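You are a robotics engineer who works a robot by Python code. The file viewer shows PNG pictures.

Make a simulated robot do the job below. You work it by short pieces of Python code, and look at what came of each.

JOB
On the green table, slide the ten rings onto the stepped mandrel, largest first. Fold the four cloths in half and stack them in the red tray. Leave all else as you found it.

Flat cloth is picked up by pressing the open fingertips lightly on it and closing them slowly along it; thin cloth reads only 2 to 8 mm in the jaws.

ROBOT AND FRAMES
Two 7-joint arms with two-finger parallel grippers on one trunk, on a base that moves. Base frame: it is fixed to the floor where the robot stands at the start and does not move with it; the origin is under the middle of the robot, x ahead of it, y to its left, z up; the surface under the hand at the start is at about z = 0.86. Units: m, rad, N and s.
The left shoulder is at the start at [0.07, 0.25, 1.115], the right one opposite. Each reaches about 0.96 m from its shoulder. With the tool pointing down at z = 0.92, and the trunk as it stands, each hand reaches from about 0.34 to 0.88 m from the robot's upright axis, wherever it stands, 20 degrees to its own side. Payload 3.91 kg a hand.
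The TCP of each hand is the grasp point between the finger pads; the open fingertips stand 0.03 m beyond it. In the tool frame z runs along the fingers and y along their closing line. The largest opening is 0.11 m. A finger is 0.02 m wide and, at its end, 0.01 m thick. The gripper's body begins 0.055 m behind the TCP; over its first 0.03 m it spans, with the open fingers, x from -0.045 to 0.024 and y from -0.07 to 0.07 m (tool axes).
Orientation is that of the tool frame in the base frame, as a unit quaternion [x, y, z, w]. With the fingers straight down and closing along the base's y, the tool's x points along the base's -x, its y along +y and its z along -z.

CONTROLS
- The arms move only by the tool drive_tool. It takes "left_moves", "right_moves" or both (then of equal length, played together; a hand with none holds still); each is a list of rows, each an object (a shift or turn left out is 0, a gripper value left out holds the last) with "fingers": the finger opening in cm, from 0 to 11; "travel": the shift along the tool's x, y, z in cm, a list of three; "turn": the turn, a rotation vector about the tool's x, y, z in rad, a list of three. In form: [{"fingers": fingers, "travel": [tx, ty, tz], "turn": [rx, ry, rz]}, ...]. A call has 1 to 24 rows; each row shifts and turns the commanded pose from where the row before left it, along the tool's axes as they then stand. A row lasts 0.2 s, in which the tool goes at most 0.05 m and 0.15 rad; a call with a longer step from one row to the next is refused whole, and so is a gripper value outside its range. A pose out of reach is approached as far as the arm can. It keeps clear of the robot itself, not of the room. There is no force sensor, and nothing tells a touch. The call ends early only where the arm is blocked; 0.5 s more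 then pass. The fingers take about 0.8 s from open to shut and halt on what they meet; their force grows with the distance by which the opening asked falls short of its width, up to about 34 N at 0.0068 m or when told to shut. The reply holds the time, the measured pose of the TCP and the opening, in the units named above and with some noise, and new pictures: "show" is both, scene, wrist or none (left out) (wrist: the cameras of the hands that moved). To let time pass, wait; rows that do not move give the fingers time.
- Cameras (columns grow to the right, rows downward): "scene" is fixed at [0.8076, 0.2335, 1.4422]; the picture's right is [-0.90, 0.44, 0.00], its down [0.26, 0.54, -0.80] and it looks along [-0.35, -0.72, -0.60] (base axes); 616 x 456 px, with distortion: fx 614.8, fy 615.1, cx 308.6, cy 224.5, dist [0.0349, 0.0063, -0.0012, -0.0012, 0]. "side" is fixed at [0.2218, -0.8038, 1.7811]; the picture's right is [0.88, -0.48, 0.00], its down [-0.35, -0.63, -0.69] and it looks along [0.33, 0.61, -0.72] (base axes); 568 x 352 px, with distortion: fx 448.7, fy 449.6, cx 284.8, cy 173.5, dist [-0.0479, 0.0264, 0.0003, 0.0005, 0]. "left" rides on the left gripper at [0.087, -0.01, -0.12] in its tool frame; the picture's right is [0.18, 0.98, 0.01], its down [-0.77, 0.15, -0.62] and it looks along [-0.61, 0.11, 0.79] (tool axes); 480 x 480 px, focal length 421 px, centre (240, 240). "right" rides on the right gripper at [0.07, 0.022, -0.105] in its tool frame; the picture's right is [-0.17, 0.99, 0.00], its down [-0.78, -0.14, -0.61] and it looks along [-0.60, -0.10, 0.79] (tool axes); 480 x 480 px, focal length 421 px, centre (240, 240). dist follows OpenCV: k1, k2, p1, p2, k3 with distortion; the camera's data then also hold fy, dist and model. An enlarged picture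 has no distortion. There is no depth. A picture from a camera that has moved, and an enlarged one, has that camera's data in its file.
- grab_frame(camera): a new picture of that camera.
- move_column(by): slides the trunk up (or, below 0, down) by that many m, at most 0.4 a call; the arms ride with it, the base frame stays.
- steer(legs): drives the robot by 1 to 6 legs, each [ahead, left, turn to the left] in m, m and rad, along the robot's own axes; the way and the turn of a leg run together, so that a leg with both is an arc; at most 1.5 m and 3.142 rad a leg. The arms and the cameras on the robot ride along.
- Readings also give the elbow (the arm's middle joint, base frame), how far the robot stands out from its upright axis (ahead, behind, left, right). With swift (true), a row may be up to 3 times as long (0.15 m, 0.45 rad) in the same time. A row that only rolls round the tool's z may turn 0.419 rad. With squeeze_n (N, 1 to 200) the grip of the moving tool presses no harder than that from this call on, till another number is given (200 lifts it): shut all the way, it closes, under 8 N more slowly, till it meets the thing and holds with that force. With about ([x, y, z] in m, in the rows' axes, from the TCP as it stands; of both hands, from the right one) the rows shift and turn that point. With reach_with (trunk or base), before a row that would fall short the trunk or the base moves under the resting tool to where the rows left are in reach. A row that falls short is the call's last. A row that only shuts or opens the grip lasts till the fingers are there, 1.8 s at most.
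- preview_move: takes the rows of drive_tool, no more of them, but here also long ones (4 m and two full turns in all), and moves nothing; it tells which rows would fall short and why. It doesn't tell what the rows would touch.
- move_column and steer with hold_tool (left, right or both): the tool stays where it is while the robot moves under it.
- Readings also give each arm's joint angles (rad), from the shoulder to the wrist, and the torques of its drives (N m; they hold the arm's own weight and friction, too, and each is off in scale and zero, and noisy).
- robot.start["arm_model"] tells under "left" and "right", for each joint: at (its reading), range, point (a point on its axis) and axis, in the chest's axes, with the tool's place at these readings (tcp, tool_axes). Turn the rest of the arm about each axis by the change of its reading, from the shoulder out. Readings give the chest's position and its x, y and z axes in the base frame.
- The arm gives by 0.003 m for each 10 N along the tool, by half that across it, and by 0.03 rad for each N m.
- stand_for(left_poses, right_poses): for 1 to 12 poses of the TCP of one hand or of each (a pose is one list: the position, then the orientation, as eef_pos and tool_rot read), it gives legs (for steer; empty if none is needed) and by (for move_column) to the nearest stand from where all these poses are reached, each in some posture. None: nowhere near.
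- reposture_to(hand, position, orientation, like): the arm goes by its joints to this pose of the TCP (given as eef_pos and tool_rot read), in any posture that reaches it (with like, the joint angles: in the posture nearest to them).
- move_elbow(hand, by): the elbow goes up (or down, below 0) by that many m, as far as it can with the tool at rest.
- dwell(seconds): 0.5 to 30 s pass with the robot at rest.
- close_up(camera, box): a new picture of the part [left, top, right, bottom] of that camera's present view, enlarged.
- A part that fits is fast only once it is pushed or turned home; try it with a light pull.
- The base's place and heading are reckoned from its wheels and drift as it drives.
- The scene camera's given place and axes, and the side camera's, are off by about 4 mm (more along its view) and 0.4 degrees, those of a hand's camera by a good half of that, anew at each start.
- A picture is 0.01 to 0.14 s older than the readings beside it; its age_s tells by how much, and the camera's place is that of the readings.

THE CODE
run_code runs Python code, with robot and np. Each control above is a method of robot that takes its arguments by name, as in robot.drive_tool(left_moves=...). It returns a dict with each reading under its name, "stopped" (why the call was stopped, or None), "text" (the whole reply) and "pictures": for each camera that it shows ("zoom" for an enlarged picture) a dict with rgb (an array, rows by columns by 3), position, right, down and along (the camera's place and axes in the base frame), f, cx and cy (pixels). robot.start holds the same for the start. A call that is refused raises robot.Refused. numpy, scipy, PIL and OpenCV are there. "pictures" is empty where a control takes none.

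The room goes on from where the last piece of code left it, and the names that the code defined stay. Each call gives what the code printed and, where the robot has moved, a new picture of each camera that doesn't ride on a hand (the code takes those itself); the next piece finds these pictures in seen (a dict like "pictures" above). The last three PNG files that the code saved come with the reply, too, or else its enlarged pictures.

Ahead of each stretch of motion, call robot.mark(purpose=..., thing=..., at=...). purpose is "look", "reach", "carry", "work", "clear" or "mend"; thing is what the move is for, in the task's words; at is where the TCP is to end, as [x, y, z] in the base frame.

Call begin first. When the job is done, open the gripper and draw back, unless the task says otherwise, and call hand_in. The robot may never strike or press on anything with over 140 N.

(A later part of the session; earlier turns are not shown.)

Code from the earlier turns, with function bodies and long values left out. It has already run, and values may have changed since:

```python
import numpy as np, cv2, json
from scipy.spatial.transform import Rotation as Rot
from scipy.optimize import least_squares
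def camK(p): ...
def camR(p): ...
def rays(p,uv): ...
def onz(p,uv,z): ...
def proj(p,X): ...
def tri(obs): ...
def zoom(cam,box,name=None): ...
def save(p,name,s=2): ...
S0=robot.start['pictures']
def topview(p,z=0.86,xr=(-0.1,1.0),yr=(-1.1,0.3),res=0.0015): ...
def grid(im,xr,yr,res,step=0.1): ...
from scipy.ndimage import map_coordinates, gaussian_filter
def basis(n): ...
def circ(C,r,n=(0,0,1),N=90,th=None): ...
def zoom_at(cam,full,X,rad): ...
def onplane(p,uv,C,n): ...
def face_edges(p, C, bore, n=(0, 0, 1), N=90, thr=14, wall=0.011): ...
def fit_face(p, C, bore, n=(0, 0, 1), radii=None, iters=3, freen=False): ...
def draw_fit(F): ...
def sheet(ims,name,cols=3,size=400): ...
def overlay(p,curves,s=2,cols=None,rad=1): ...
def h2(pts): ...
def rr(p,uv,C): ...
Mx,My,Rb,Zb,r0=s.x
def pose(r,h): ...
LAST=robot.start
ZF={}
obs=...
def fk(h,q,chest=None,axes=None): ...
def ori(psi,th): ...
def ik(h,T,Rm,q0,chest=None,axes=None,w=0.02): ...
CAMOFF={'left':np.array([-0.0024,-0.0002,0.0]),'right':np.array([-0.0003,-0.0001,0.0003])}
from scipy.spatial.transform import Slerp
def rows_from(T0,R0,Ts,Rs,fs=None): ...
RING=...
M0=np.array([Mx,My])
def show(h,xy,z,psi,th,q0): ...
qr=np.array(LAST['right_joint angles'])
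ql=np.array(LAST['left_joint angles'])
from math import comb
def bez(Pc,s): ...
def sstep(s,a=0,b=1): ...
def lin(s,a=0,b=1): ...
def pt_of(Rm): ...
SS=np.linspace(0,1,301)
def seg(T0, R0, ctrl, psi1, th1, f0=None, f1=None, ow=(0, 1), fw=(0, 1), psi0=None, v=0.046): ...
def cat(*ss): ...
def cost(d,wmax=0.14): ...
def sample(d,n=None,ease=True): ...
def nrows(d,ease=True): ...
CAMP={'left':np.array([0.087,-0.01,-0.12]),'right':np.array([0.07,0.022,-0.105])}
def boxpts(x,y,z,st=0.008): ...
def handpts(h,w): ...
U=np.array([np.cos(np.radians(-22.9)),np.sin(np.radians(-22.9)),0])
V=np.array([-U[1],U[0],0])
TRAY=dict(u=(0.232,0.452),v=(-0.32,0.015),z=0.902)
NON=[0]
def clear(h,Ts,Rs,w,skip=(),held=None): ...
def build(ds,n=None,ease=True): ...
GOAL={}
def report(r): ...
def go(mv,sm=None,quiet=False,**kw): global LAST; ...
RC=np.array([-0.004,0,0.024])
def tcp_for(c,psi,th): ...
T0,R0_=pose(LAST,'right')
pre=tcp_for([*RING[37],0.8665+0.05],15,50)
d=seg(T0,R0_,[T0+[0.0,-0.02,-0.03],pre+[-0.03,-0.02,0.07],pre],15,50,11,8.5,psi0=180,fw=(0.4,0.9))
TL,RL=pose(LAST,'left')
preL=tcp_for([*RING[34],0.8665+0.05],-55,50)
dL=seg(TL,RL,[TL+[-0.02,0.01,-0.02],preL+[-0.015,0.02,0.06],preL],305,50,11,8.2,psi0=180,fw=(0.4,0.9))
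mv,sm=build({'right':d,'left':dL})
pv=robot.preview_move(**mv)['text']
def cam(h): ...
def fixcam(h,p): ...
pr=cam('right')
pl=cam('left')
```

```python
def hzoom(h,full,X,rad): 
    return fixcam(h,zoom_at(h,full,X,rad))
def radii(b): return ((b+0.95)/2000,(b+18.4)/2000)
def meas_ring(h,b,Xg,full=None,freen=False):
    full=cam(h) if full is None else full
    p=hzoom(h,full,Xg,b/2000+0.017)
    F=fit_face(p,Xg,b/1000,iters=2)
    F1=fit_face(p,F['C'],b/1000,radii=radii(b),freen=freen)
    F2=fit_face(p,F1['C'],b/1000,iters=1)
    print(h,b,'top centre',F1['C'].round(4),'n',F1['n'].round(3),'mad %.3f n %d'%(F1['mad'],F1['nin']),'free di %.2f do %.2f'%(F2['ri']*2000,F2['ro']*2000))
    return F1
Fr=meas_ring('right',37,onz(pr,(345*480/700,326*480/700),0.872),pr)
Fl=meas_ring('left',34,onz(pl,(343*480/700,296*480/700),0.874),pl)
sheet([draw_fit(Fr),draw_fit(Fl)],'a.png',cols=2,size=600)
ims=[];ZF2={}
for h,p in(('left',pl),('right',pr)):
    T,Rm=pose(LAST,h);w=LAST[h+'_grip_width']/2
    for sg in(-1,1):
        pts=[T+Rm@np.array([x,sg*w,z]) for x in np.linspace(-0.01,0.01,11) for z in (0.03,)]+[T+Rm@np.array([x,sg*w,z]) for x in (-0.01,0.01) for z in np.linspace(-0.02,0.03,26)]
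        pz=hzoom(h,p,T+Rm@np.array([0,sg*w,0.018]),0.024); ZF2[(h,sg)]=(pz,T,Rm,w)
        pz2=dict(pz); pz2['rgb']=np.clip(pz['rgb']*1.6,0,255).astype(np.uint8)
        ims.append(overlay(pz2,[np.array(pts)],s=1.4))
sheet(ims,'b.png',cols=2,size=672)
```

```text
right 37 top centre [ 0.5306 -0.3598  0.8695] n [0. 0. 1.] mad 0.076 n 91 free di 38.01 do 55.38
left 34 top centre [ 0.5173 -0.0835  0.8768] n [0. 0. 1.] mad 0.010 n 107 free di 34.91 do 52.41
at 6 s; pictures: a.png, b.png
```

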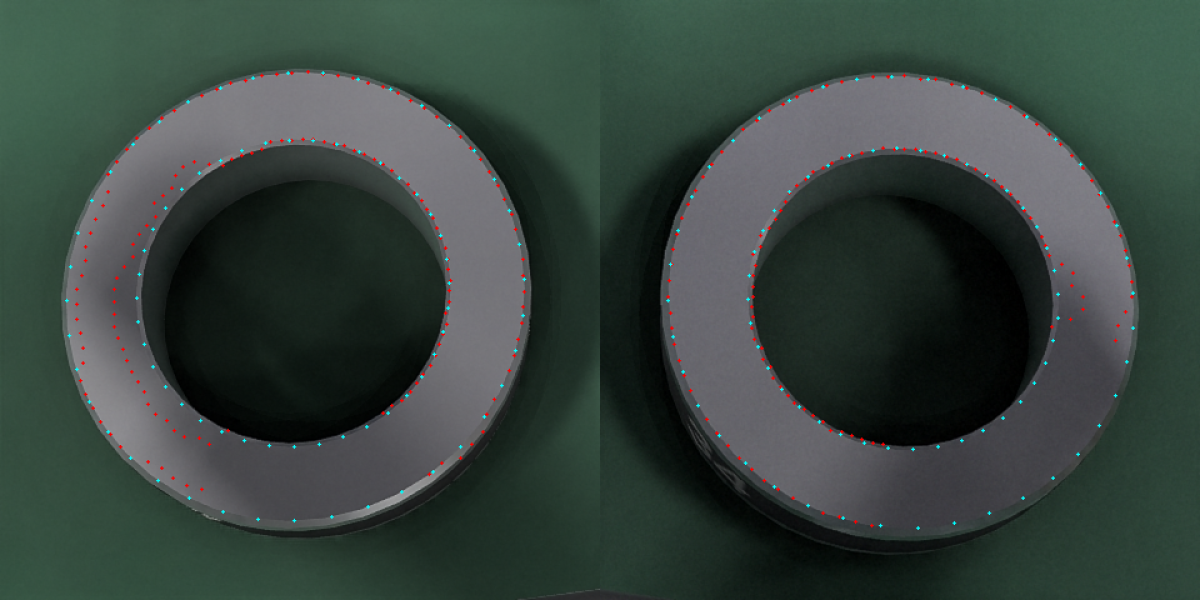

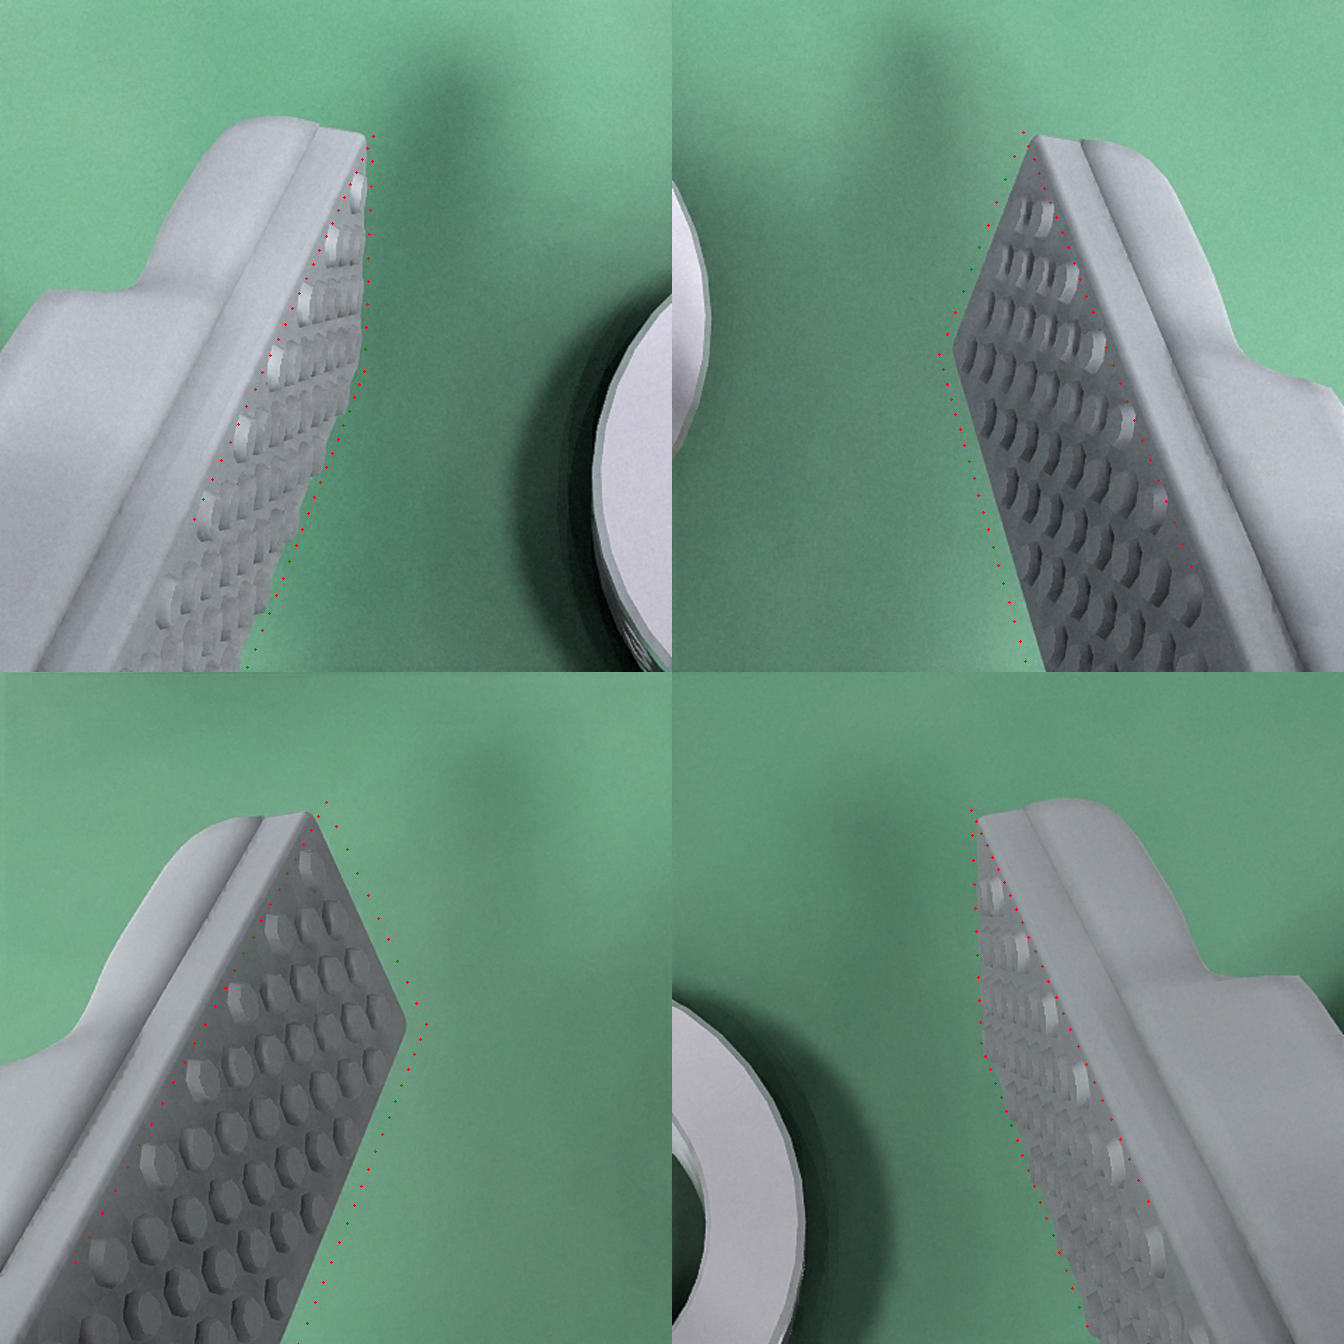

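```python
obs2={'left':[(-1,0.01,(366,134)),(1,0.01,(1036-672,133)),(1,-0.01,(952-672,347))],
      'right':[(-1,0.01,(311,809-672)),(-1,-0.01,(408,1026-672)),(1,0.01,(976-672,818-672))]}
old=dict(CAMOFF)
for h in obs:
    def f(x):
        out=[]
        for sg,xx,uv in obs[h]:
            pz,T,Rm=ZF[(h,sg)]; q=dict(pz); q['position']=pz['position']+Rm@x[:3]
            out+=list(proj(q,T+Rm@np.array([xx*x[4],sg*(0.055+x[3]),0.03]))-((np.array(uv)+0.5)/1.4-0.5))
        for sg,xx,uv in obs2[h]:
            pz,T,Rm,w=ZF2[(h,sg)]; q=dict(pz); q['position']=pz['position']+Rm@(x[:3]-old[h])
            out+=list(proj(q,T+Rm@np.array([xx*x[4],sg*(w+x[3]),0.03]))-((np.array(uv)+0.5)/1.4-0.5))
        return out
    s=least_squares(f,[0,0,0,0,1],x_scale=[0.001]*4+[0.1]);print(h,s.x*1000,np.round(s.fun,1))
def face_edges(p,C,bore,n=(0,0,1),N=120,thr=3.0,wall=0.0097):
    im=gaussian_filter(p['rgb'].astype(float),(0.9,0.9,0)); H,W=im.shape[:2]
    rm=bore/2+wall/2; res={'in':[],'out':[]}
    a,b,n=basis(n)
    for t in np.linspace(0,2*np.pi,N,endpoint=False):
        d=np.cos(t)*a+np.sin(t)*b
        for key,sg in(('in',-1),('out',1)):
            rr_=rm+sg*np.linspace(0,min(wall*0.8,rm*0.9),140)
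            uv=proj(p,np.array(C)+rr_[:,None]*d)
            v=np.array([map_coordinates(im[:,:,c],[uv[:,1],uv[:,0]],order=1,cval=np.nan) for c in range(3)]).T
            if np.isnan(v[0]).any() or v[0,1]>1.12*v[0,0]+4 or v[0].mean()<40: continue
            step=np.linalg.norm(uv[1]-uv[0]); g=np.abs(np.gradient(v,axis=0)).mean(1)/step
            g=np.nan_to_num(gaussian_filter(g,max(0.5,0.4/step)))
            k=np.where((g[1:-1]>thr)&(g[1:-1]>=g[:-2])&(g[1:-1]>g[2:]))[0]
            if len(k)==0 or k[0]<10: continue
            res[key].append(uv[k[0]+1])
    return np.array(res['in']),np.array(res['out'])
Fr=meas_ring('right',37,Fr['C'],pr,freen=True);Fr=meas_ring('right',37,Fr['C'],pr)
Fl=meas_ring('left',34,Fl['C'],pl,freen=True);Fl=meas_ring('left',34,Fl['C'],pl)
sheet([draw_fit(Fr),draw_fit(Fl)],'a.png',cols=2,size=600)
```

```text
left [-2.70932814e+00 -3.80997376e-01 -4.49023487e-01  7.97164825e-01
  9.73735774e+02] [ 0.6  1.7 -0.3  0.7  0.8  1.7  0.1 -0.9 -0.4 -2.  -0.8 -1.5 -0.1  0.2]
right [-1.59537195e+00 -2.71390403e-02  2.24162506e+00  3.65370298e-02
  9.65609967e+02] [-1.3  5.9 -0.6  5.   0.1  4.6  0.  -2.3  0.6 -3.5  2.  -3.1 -0.8 -6.6]
right 37 top centre [ 0.5306 -0.3598  0.8695] n [ 0.01  -0.013  1.   ] mad 0.021 n 195 free di 37.97 do 55.41
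right 37 top centre [ 0.5306 -0.3597  0.8696] n [0. 0. 1.] mad 0.050 n 199 free di 37.96 do 55.40
left 34 top centre [ 0.5173 -0.0835  0.8768] n [-0.003  0.     1.   ] mad 0.021 n 198 free di 34.94 do 52.42
left 34 top centre [ 0.5173 -0.0835  0.8768] n [0. 0. 1.] mad 0.035 n 194 free di 34.93 do 52.41
at 6 s; pictures: a.png
```

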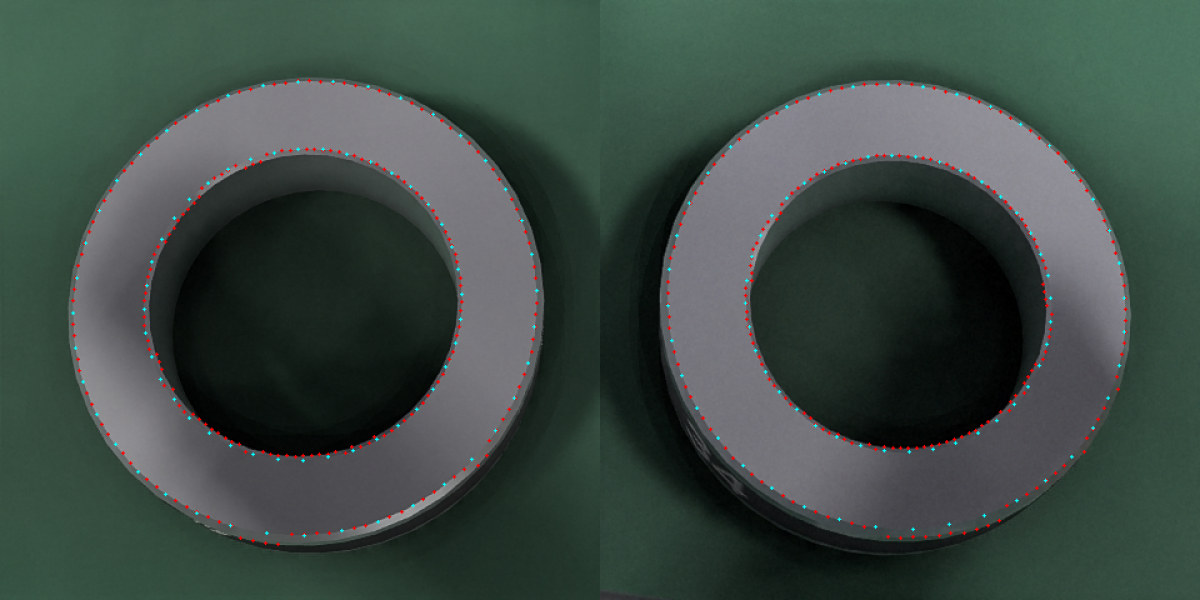

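```python
for h in('right','left'):
    T,Rm=pose(LAST,h)
    for i in range(4):
        p=robot.grab_frame(camera=h)['pictures'][h]
        print(h,p['position'],p['along'],(Rm.T@(p['position']-T)*1000).round(2),(camR(p)@Rm)[2].round(4))
print(LAST['text'])
```

```text
right [ 0.4879 -0.3923  1.0571] [ 0.1781  0.1494 -0.9726] [  72.68   20.51 -102.01] [-0.6112 -0.0991  0.7853]
right [ 0.4879 -0.3923  1.0571] [ 0.1781  0.1494 -0.9726] [  72.68   20.51 -102.01] [-0.6112 -0.0991  0.7853]
right [ 0.4879 -0.3923  1.0571] [ 0.1781  0.1494 -0.9726] [  72.68   20.51 -102.01] [-0.6112 -0.0991  0.7853]
right [ 0.4879 -0.3923  1.0571] [ 0.1781  0.1494 -0.9726] [  72.68   20.51 -102.01] [-0.6112 -0.0991  0.7853]
left [ 0.4967 -0.0236  1.0786] [ 0.0342 -0.2333 -0.9718] [  86.03  -13.85 -120.15] [-0.609   0.1026  0.7865]
left [ 0.4967 -0.0236  1.0786] [ 0.0342 -0.2333 -0.9718] [  86.03  -13.85 -120.15] [-0.609   0.1026  0.7865]
left [ 0.4967 -0.0236  1.0786] [ 0.0342 -0.2333 -0.9718] [  86.03  -13.85 -120.15] [-0.609   0.1026  0.7865]
left [ 0.4967 -0.0236  1.0786] [ 0.0342 -0.2333 -0.9718] [  86.03  -13.85 -120.15] [-0.609   0.1026  0.7865]
clock: 6.1
left_eef_pos: [0.506, -0.0619, 0.9355]
left_tool_rot: [0.803, -0.42, 0.374, 0.197]
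left_grip_width: 0.0821
left_joint angles: [1.323, 0.511, -1.478, 2.149, -2.36, 0.991, 0.81]
left_joint torques: [21.28, 1.18, 11.25, 3.41, -0.83, -0.52, 0.06]
left_elbow: [0.4181, 0.4279, 1.0291]
right_eef_pos: [0.5132, -0.3644, 0.9359]
right_tool_rot: [0.898, 0.119, 0.42, -0.055]
right_grip_width: 0.0849
right_joint angles: [1.204, 1.546, -1.386, 2.337, -2.323, 0.747, 0.843]
right_joint torques: [10.39, 5.48, 7.95, 1.52, -0.44, -0.49, 0.01]
right_elbow: [0.0989, -0.6489, 1.1079]
left joints allow a turn about the tool's z of: [4.887, -3.142]
right joints allow a turn about the tool's z of: [2.094, -3.84]
trunk travel left (down, up): [-0.55, 0.39]
robot x, y, heading: [-0.0006, -0.0003, -0.0]
stands out: [0.56, 0.29, 0.5, 0.72]
chest position: [0.0032, -0.0012, 1.115]
chest axes: [[1.0, 0.0, -0.003], [0.0, 1.0, 0.0013], [0.003, -0.0013, 1.0]]
at 6 s; pictures: none, as the robot has not moved
```

```python
r=robot.dwell(seconds=0.5);LAST=r;report(r);print(r['chest axes'],r['robot x, y, heading'])
for h in('right','left'):
    T,Rm=pose(LAST,h)
    p=robot.grab_frame(camera=h)['pictures'][h]
    print(h,p['position'],p['along'],(Rm.T@(p['position']-T)*1000).round(2),(camR(p)@Rm)[2].round(4))
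```

```text
left [ 0.5057 -0.0619  0.9356] [-55.3  50. ] w 0.0821 err mm [-1.2  1.1  0.6] rot [-0.08  0.1  -0.28] q [ 1.32  0.51 -1.48  2.15 -2.36  0.99  0.81] tq [21.7  1.3 10.8  2.7 -0.9 -0.6  0. ]
right [ 0.5134 -0.3645  0.9359] [15.1 50.1] w 0.0849 err mm [-1.3  0.6  0.9] rot [-0.03 -0.14  0.07] q [ 1.2   1.55 -1.39  2.34 -2.32  0.75  0.84] tq [ 9.9  5.5  7.4  1.5 -0.5 -0.4  0.1]
t 6.6 stopped None chest [0.0032, -0.0012, 1.115]
[[1.0, 0.0, -0.003], [0.0, 1.0, 0.0013], [0.003, -0.0013, 1.0]] [-0.0006, -0.0003, -0.0]
right [ 0.4881 -0.3924  1.0572] [ 0.1782  0.1494 -0.9726] [  72.76   20.51 -102.07] [-0.6111 -0.0991  0.7853]
left [ 0.4964 -0.0235  1.0786] [ 0.0339 -0.2334 -0.9718] [  85.91  -13.91 -120.15] [-0.609   0.1029  0.7864]
at 7 s; pictures: scene, side
```

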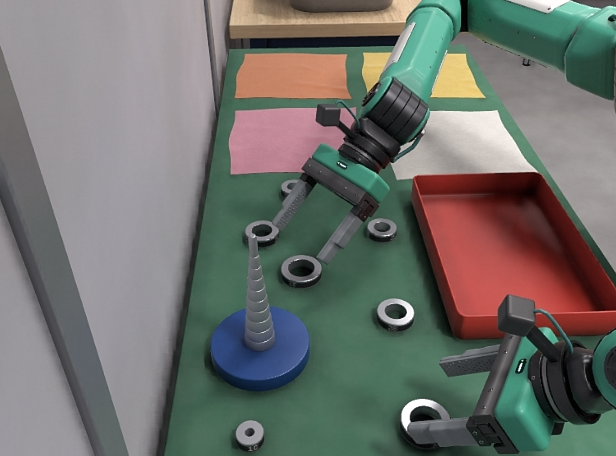

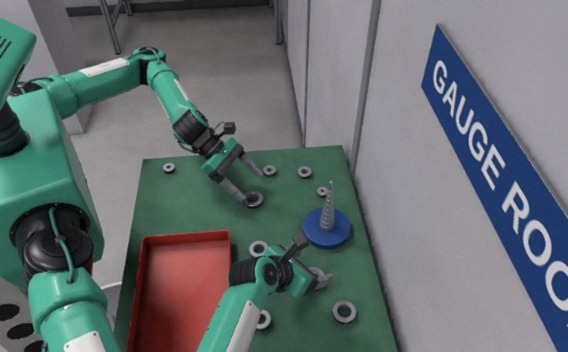

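```python
def rc_for(th,up=0.002,ahead=0.001):
    t=np.radians(th);hz=-ahead;vt=0.0075-up
    return np.array([-0.01+hz*np.cos(t)+vt*np.sin(t),0,0.03+hz*np.sin(t)-vt*np.cos(t)])
def tcp_for(c,psi,th): return np.array(c,float)-ori(psi,th)@rc_for(th)
def L3(v): return [round(float(x),4) for x in v]
def grasp(h,b,Ctop,psi,th):
    T0,R0_=pose(LAST,h);G=tcp_for(np.array(Ctop)-[0,0,0.0075],psi,th)
    w0=LAST[h+'_grip_width']*100;w1=b/10+2+1.4
    d=seg(T0,R0_,[G+[0,0,0.025],G],psi,th,w0,min(w0,w1),ow=(0,0.5),fw=(0.3,1),v=0.022)
    mv,sm=build({h:d});print(clear(h,*sm[h],w0/100,skip=(b,)))
    mv[h+'_moves'].append({'fingers':b/10+2-1.0})
    robot.mark(purpose='reach',thing=f'ring {b}',at=L3(G))
    return go(mv,sm)
r=grasp('right',37,Fr['C'],15,50)
pr=cam('right');T,Rm=pose(LAST,'right')
Fh=meas_ring('right',37,T+Rm@rc_for(50)+[0,0,0.0075],pr,freen=True)
print('ring centre in tool',Rm.T@(Fh['C']-0.0075*Fh['n']-T),rc_for(50))
zs=zoom_at('scene',S0['scene'],[0.53,-0.36,0.88],0.06)
sheet([pr['rgb'],draw_fit(Fh),zs['rgb']],'a.png',cols=3,size=480)
```

```text
{'fing': 'mand 59 tray 90 ring 22 tab -2 wall 118', 'body': 'mand 159 tray 50 ring 37 tab 25 wall 152', 'cam': 'mand 178 tray 162 ring 130 tab 130 wall 166'}
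left [ 0.5057 -0.0618  0.9356] [-55.3  50. ] w 0.0821  q [ 1.32  0.51 -1.48  2.15 -2.36  0.99  0.81] tq [21.7  0.6 10.6  2.8 -0.9 -0.5  0.1]
right [ 0.5154 -0.3641  0.8837] [15.1 50. ] w 0.0561 err mm [-0.2 -0.3  0.2] rot [0.3  0.06 0.1 ] q [ 1.1   1.51 -1.44  2.29 -2.52  0.67  0.96] tq [11.2  7.4  7.4  1.5 -0.5 -0.1  0. ]
t 8.8 stopped None chest [0.0031, -0.0011, 1.115]
right 37 top centre [ 0.5304 -0.3593  0.8697] n [ 0.007 -0.015  1.   ] mad 0.023 n 202 free di 37.97 do 55.40
ring centre in tool [-0.00642194 -0.00068513  0.02587949] [-0.00642954  0.          0.02569862]
at 9 s; pictures: scene, side, a.png
```

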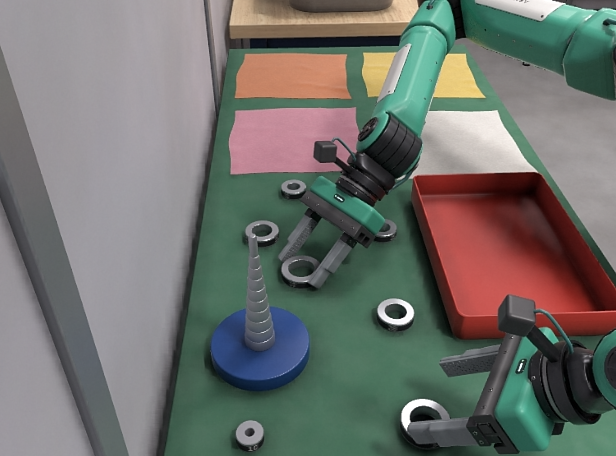

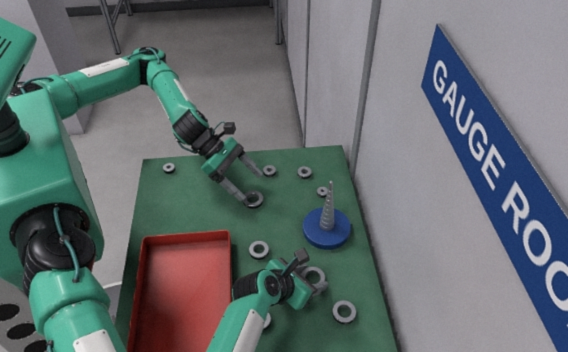

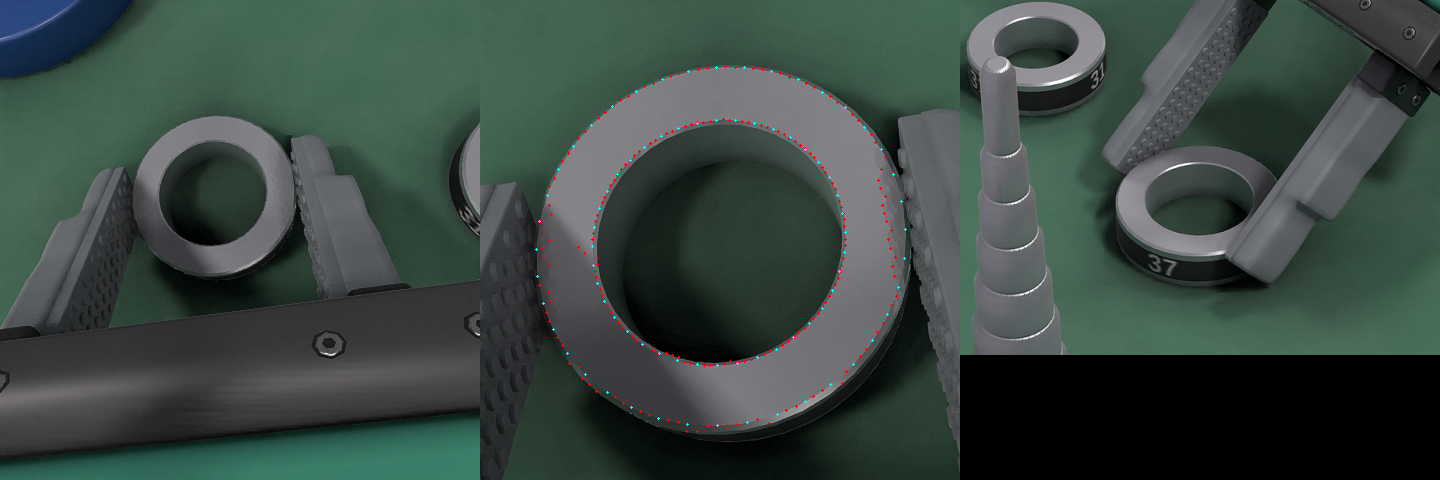

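```python
MAND={'right':np.array([0.6354,-0.2551,0.8752]),'left':np.array([Mx+0.0,My-0.009,0.8824])}
def carry(h,b,psi,th,rc,hover=0.012,lift=0.2,dry=False,side=None):
    T0,R0_=pose(LAST,h);c1=MAND[h]+[0,0,0.162+hover+0.0075];G=c1-ori(psi,th)@rc
    dirn=(T0-G)*[1,1,0];L=np.linalg.norm(dirn);dirn/=L
    ctrl=[T0+[0,0,0.12],np.r_[T0[:2],G[2]+0.03]-dirn*0.1*L,G+dirn*0.35*L+[0,0,0.03],G]
    d=seg(T0,R0_,ctrl,psi,th,ow=(0.12,0.85));d['v'][:10]=0.03
    mv,sm=build({h:d});Ts,Rs=d['T'][::6],d['R'][::6]
    print(len(mv[h+'_moves']),clear(h,Ts,Rs,b/1000+0.02,skip=(b,),held=b))
    if dry: return mv,sm
    robot.mark(purpose='carry',thing=f'ring {b}',at=L3(G))
    return go(mv,sm)
T,Rm=pose(LAST,'right');rc=Rm.T@(Fh['C']-0.0075*Fh['n']-T)
mv,sm=carry('right',37,15,50,rc,dry=True);print(sm['right'][0].round(3));print(robot.preview_move(**mv)['text'])
```

```text
8 {'fing': 'mand 23 tray 99 ring 36 tab -2 wall 71', 'body': 'mand 89 tray 51 ring 37 tab 25 wall 95', 'cam': 'mand 151 tray 162 ring 130 tab 130 wall 109', 'ring': 'mand 10 tray 146 ring 50 tab 6 wall 105'}
[[ 0.516 -0.364  0.903]
 [ 0.517 -0.363  0.948]
 [ 0.521 -0.358  0.993]
 [ 0.53  -0.349  1.036]
 [ 0.548 -0.332  1.073]
 [ 0.576 -0.304  1.092]
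 [ 0.607 -0.273  1.087]
 [ 0.62  -0.26   1.078]]
every row is in reach
at 9 s; pictures: scene, side
```

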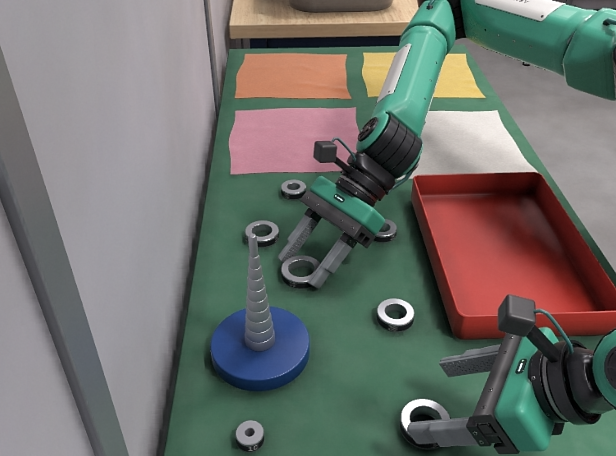

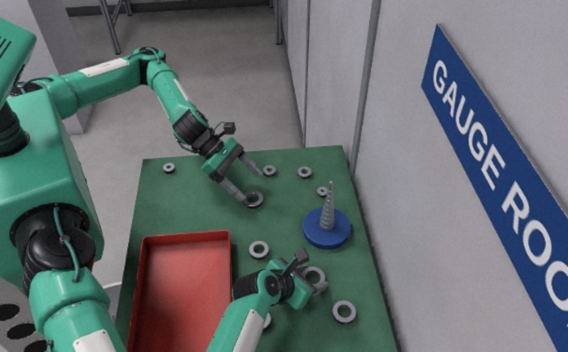

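```python
r=carry('right',37,15,50,rc)
pr=cam('right');T,Rm=pose(LAST,'right')
Fh=meas_ring('right',37,T+Rm@rc+[0,0,0.0075],pr,freen=True)
print('ring centre in tool',Rm.T@(Fh['C']-0.0075*Fh['n']-T), 'cam',Rm.T@(pr['position']-T))
def mand_curves(M,n=np.array([0,0,1.]),k0=0):
    cs=[circ(M+n*0.162,0.0026,n,24)]+[circ(M+n*(0.015*k-0.001*(k>0)),0.018-0.0015*k,n,48) for k in range(k0,10)]+[circ(M-n*0.001,0.06,n,120)]
    return cs
pz=hzoom('right',pr,MAND['right']+[0,0,0.06],0.08)
sheet([pr['rgb'],overlay(pz,mand_curves(MAND['right']))],'a.png',cols=2,size=760)
```

```text
8 {'fing': 'mand 23 tray 99 ring 36 tab -2 wall 71', 'body': 'mand 89 tray 51 ring 37 tab 25 wall 95', 'cam': 'mand 151 tray 162 ring 130 tab 130 wall 109', 'ring': 'mand 10 tray 146 ring 50 tab 6 wall 105'}
left [ 0.5055 -0.0619  0.9357] [-55.3  50. ] w 0.0821  q [ 1.32  0.51 -1.48  2.15 -2.36  0.99  0.81] tq [21.4  1.1 10.8  2.2 -0.8 -0.6 -0. ]
right [ 0.6212 -0.2586  1.0782] [14.9 50. ] w 0.0561 err mm [ 0.8  1.2 -0.1] rot [-0.11  0.01 -0.09] q [ 1.47  1.07 -1.2   2.1  -2.08  1.21  0.81] tq [19.6 -0.6  9.  -0.2 -0.8 -0.7  0. ]
t 11.0 stopped None chest [0.0041, -0.0012, 1.1155]
right 37 top centre [ 0.6361 -0.2543  1.0641] n [-0.003 -0.01   1.   ] mad 0.051 n 195 free di 37.97 do 55.46
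ring centre in tool [-0.0065514  -0.00044315  0.02581479] cam [ 0.07262834  0.02008439 -0.10467551]
at 11 s; pictures: scene, side, a.png
```

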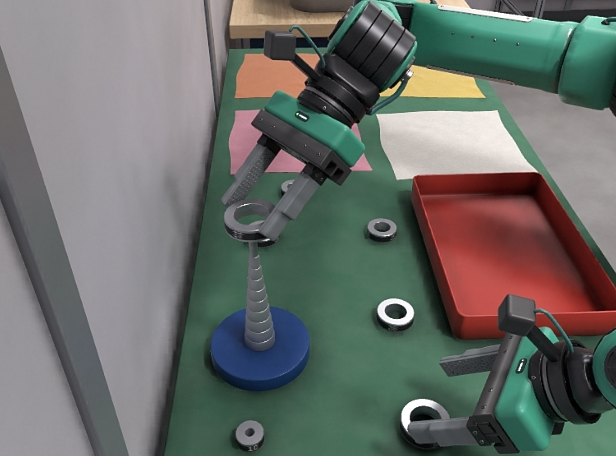

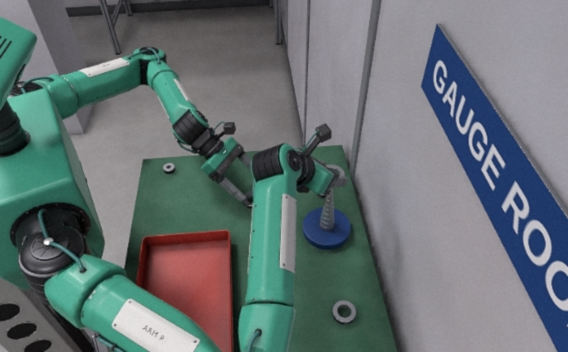

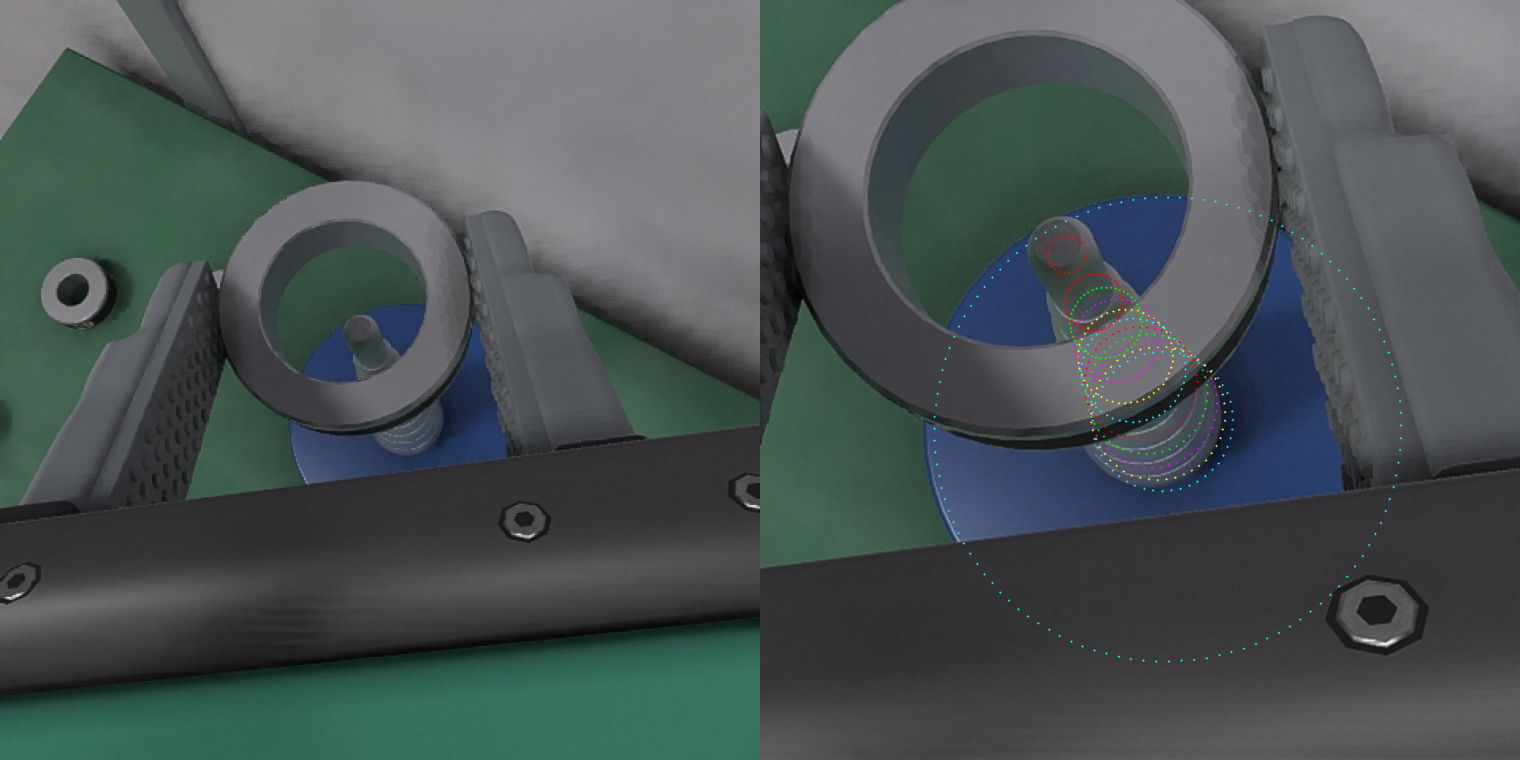

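```python
def base_edges(p,M,R=0.06,span=0.007):
    im=gaussian_filter(p['rgb'].astype(float),(0.8,0.8,0));out=[]
    for t in np.linspace(0,2*np.pi,240,endpoint=False):
        d=np.array([np.cos(t),np.sin(t),0]);rr_=R+np.linspace(-span,span,141)
        uv=proj(p,M-[0,0,0.001]+rr_[:,None]*d)
        v=np.array([map_coordinates(im[:,:,c],[uv[:,1],uv[:,0]],order=1,cval=np.nan) for c in range(3)]).T
        if np.isnan(v).any(): continue
        bl=(v[:,2]-v[:,1])/(v.sum(1)+10)
        if bl[:20].min()<0.04 or bl[-20:].max()>-0.02: continue
        g=-np.gradient(v[:,2]-v[:,1]);j=np.argmax(g);out.append(uv[j])
    return np.array(out)
def fit_base(p,M,R=0.06,freez=True):
    M=np.array(M,float)
    for it in range(2):
        e=base_edges(p,M,R)
        def f(x):
            c=M+np.r_[x[:2],x[2] if freez else 0]-[0,0,0.001];return (np.linalg.norm(onplane(p,e,c,[0,0,1])-c,axis=1)-R)*1000
        s=least_squares(f,np.zeros(3),loss='soft_l1',f_scale=0.2,x_scale=0.001);M=M+np.r_[s.x[:2],s.x[2] if freez else 0]
    print('foot',M.round(4),'n',len(e),'mad %.2f'%np.median(np.abs(s.fun)))
    return M,e
pz=hzoom('right',pr,MAND['right']+[0,0,0.0],0.075)
Mb,e=fit_base(pz,MAND['right'])
pt=hzoom('right',pr,Mb+[0,0,0.155],0.016)
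im=overlay(pz,mand_curves(Mb))
for uv in e: cv2.circle(im,tuple(np.round(uv*2+0.5).astype(int)),2,(255,0,0),-1)
pt2=dict(pt);pt2['rgb']=np.clip(pt['rgb']*1.8,0,255).astype(np.uint8)
sheet([im,overlay(pt2,mand_curves(Mb)[:1]+mand_curves(Mb)[9:11])],'a.png',cols=2,size=760)
```

```text
foot [ 0.636  -0.2517  0.8743] n 53 mad 0.02
at 11 s; pictures: a.png
```

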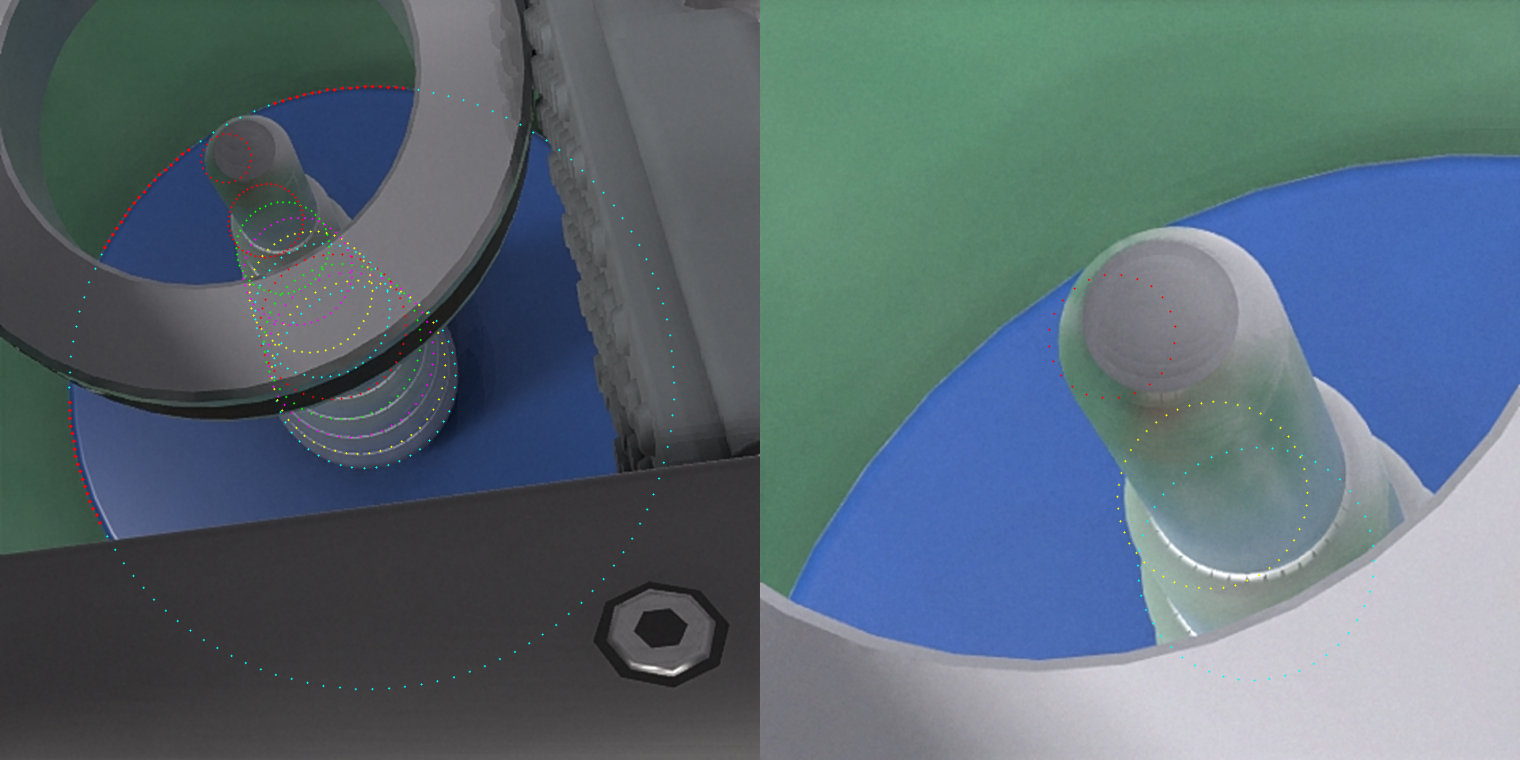

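```python
tip=onz(pt,np.array([400,316])*480/760,Mb[2]+0.162);print(tip,(tip-Mb)/0.162)
def slide(h,b,c1,rc,psi,th,v=0.035,purpose='work',early=True,vend=None):
    T0,R0_=pose(LAST,h);G=np.array(c1)-ori(psi,th)@rc
    d=seg(T0,R0_,[np.r_[G[:2],T0[2]+(G[2]-T0[2])*0.15],np.r_[G[:2],T0[2]+(G[2]-T0[2])*0.3],G],psi,th,ow=(0,0.4),v=v)
    if vend: d['v']=np.interp(d['T'][:,2]-G[2],[0.016,0.04],[vend,v])
    mv,sm=build({h:d})
    robot.mark(purpose=purpose,thing=f'ring {b}',at=L3(G))
    return go(mv,sm)
rc=Rm.T@(Fh['C']-0.0075*Fh['n']-T)
xy=(tip[:2]+Mb[:2])/2
G=np.r_[xy,Mb[2]+0.0075]-ori(15,50)@rc
print(clear('right',[G],[ori(15,50)],0.057,skip=(37,)))
r=slide('right',37,np.r_[xy,Mb[2]+0.0075+0.033],rc,15,50)
pr=cam('right');T,Rm=pose(LAST,'right')
Fh=meas_ring('right',37,T+Rm@rc+[0,0,0.0075],pr,freen=True)
print('ring centre in tool',Rm.T@(Fh['C']-0.0075*Fh['n']-T))
pz=hzoom('right',pr,Mb,0.075);Mb2,e=fit_base(pz,Mb)
zs=zoom_at('scene',S0['scene'],[Mx,My,0.97],0.13)
sheet([overlay(pz,mand_curves(Mb2)),zs['rgb']],'a.png',cols=2,size=760)
```

```text
[ 0.63698878 -0.2535259   1.0362533 ] [ 0.00633039 -0.0115755   1.        ]
{'fing': 'mand 0 tray 157 ring 76 tab 17 wall 71', 'body': 'mand 31 tray 99 ring 66 tab 45 wall 95', 'cam': 'mand 29 tray 219 ring 175 tab 150 wall 109'}
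left [ 0.5058 -0.0618  0.9355] [-55.3  50. ] w 0.0821  q [ 1.32  0.51 -1.48  2.15 -2.36  0.99  0.81] tq [22.1  0.9 10.7  3.  -0.9 -0.5 -0. ]
right [ 0.6223 -0.2576  0.9355] [15.  49.9] w 0.0561 err mm [ 0.7 -0.6 -0.9] rot [-0.02  0.12 -0.04] q [ 1.22  1.09 -1.31  2.12 -2.4   1.    0.93] tq [19.4  3.9  9.9  1.8 -0.9 -0.5  0.1]
t 12.8 stopped None chest [0.0042, -0.0011, 1.1157]
right 37 top centre [ 0.6372 -0.2531  0.9216] n [ 0.008 -0.004  1.   ] mad 0.036 n 127 free di 37.94 do 55.33
ring centre in tool [-0.006394   -0.00059592  0.02563322]
foot [ 0.6348 -0.2526  0.8751] n 29 mad 0.07
at 13 s; pictures: scene, side, a.png
```

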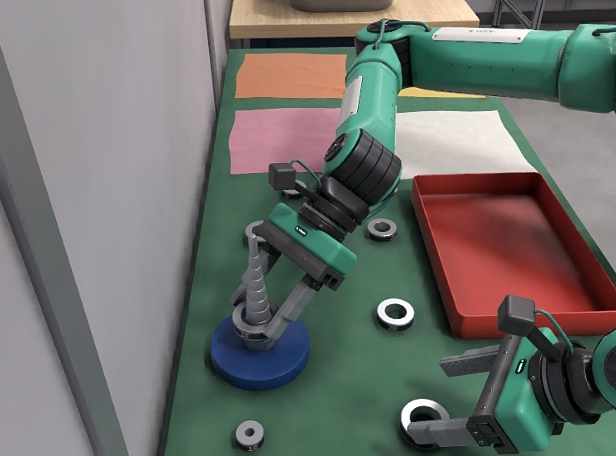

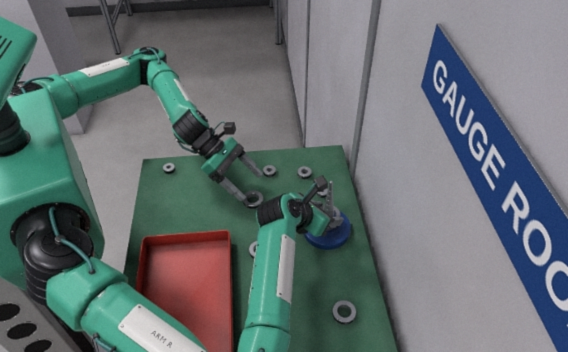

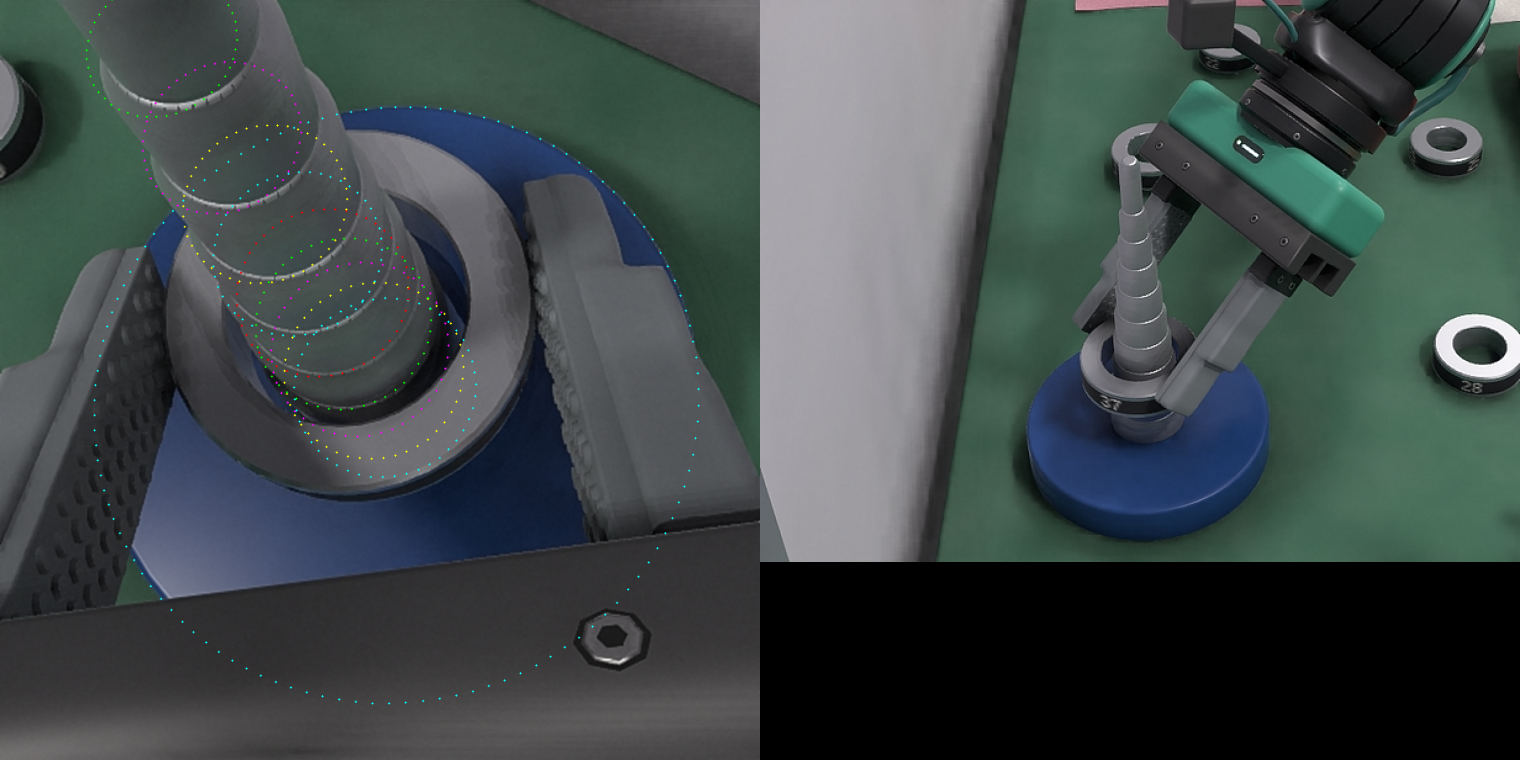

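```python
rc=Rm.T@(Fh['C']-0.0075*Fh['n']-T)
r=slide('right',37,[0.6347,-0.2529,0.8749+0.0075+0.0005],rc,15,50,v=0.011)
pr=cam('right');T,Rm=pose(LAST,'right')
Fh=meas_ring('right',37,T+Rm@rc+[0,0,0.0075],pr,freen=True)
print('ring centre in tool',Rm.T@(Fh['C']-0.0075*Fh['n']-T))
pz=hzoom('right',pr,Mb2,0.075);Mb3,e=fit_base(pz,Mb2)
zs=zoom_at('scene',S0['scene'],[Mx,My,0.90],0.07)
sheet([pz['rgb'],zs['rgb']],'a.png',cols=2,size=760)
```

```text
left [ 0.5058 -0.0619  0.9356] [-55.3  50. ] w 0.0821  q [ 1.32  0.51 -1.48  2.15 -2.36  0.99  0.81] tq [21.8  0.9 10.6  2.8 -0.9 -0.5  0.1]
right [ 0.6196 -0.258   0.905 ] [15. 50.] w 0.0561 err mm [-0.3 -0.5  0.7] rot [-0.01  0.02 -0.04] q [ 1.15  1.09 -1.32  2.11 -2.48  0.96  0.96] tq [18.2  5.   8.9  2.6 -0.6 -0.5  0. ]
t 13.9 stopped None chest [0.0042, -0.0011, 1.1158]
right 37 top centre [ 0.6345 -0.2532  0.8914] n [0.032 0.012 0.999] mad 0.685 n 74 free di 39.35 do 55.32
ring centre in tool [-0.0062918  -0.00077815  0.02535628]
foot [ 0.6344 -0.2527  0.8761] n 84 mad 0.10
at 14 s; pictures: scene, side, a.png
```

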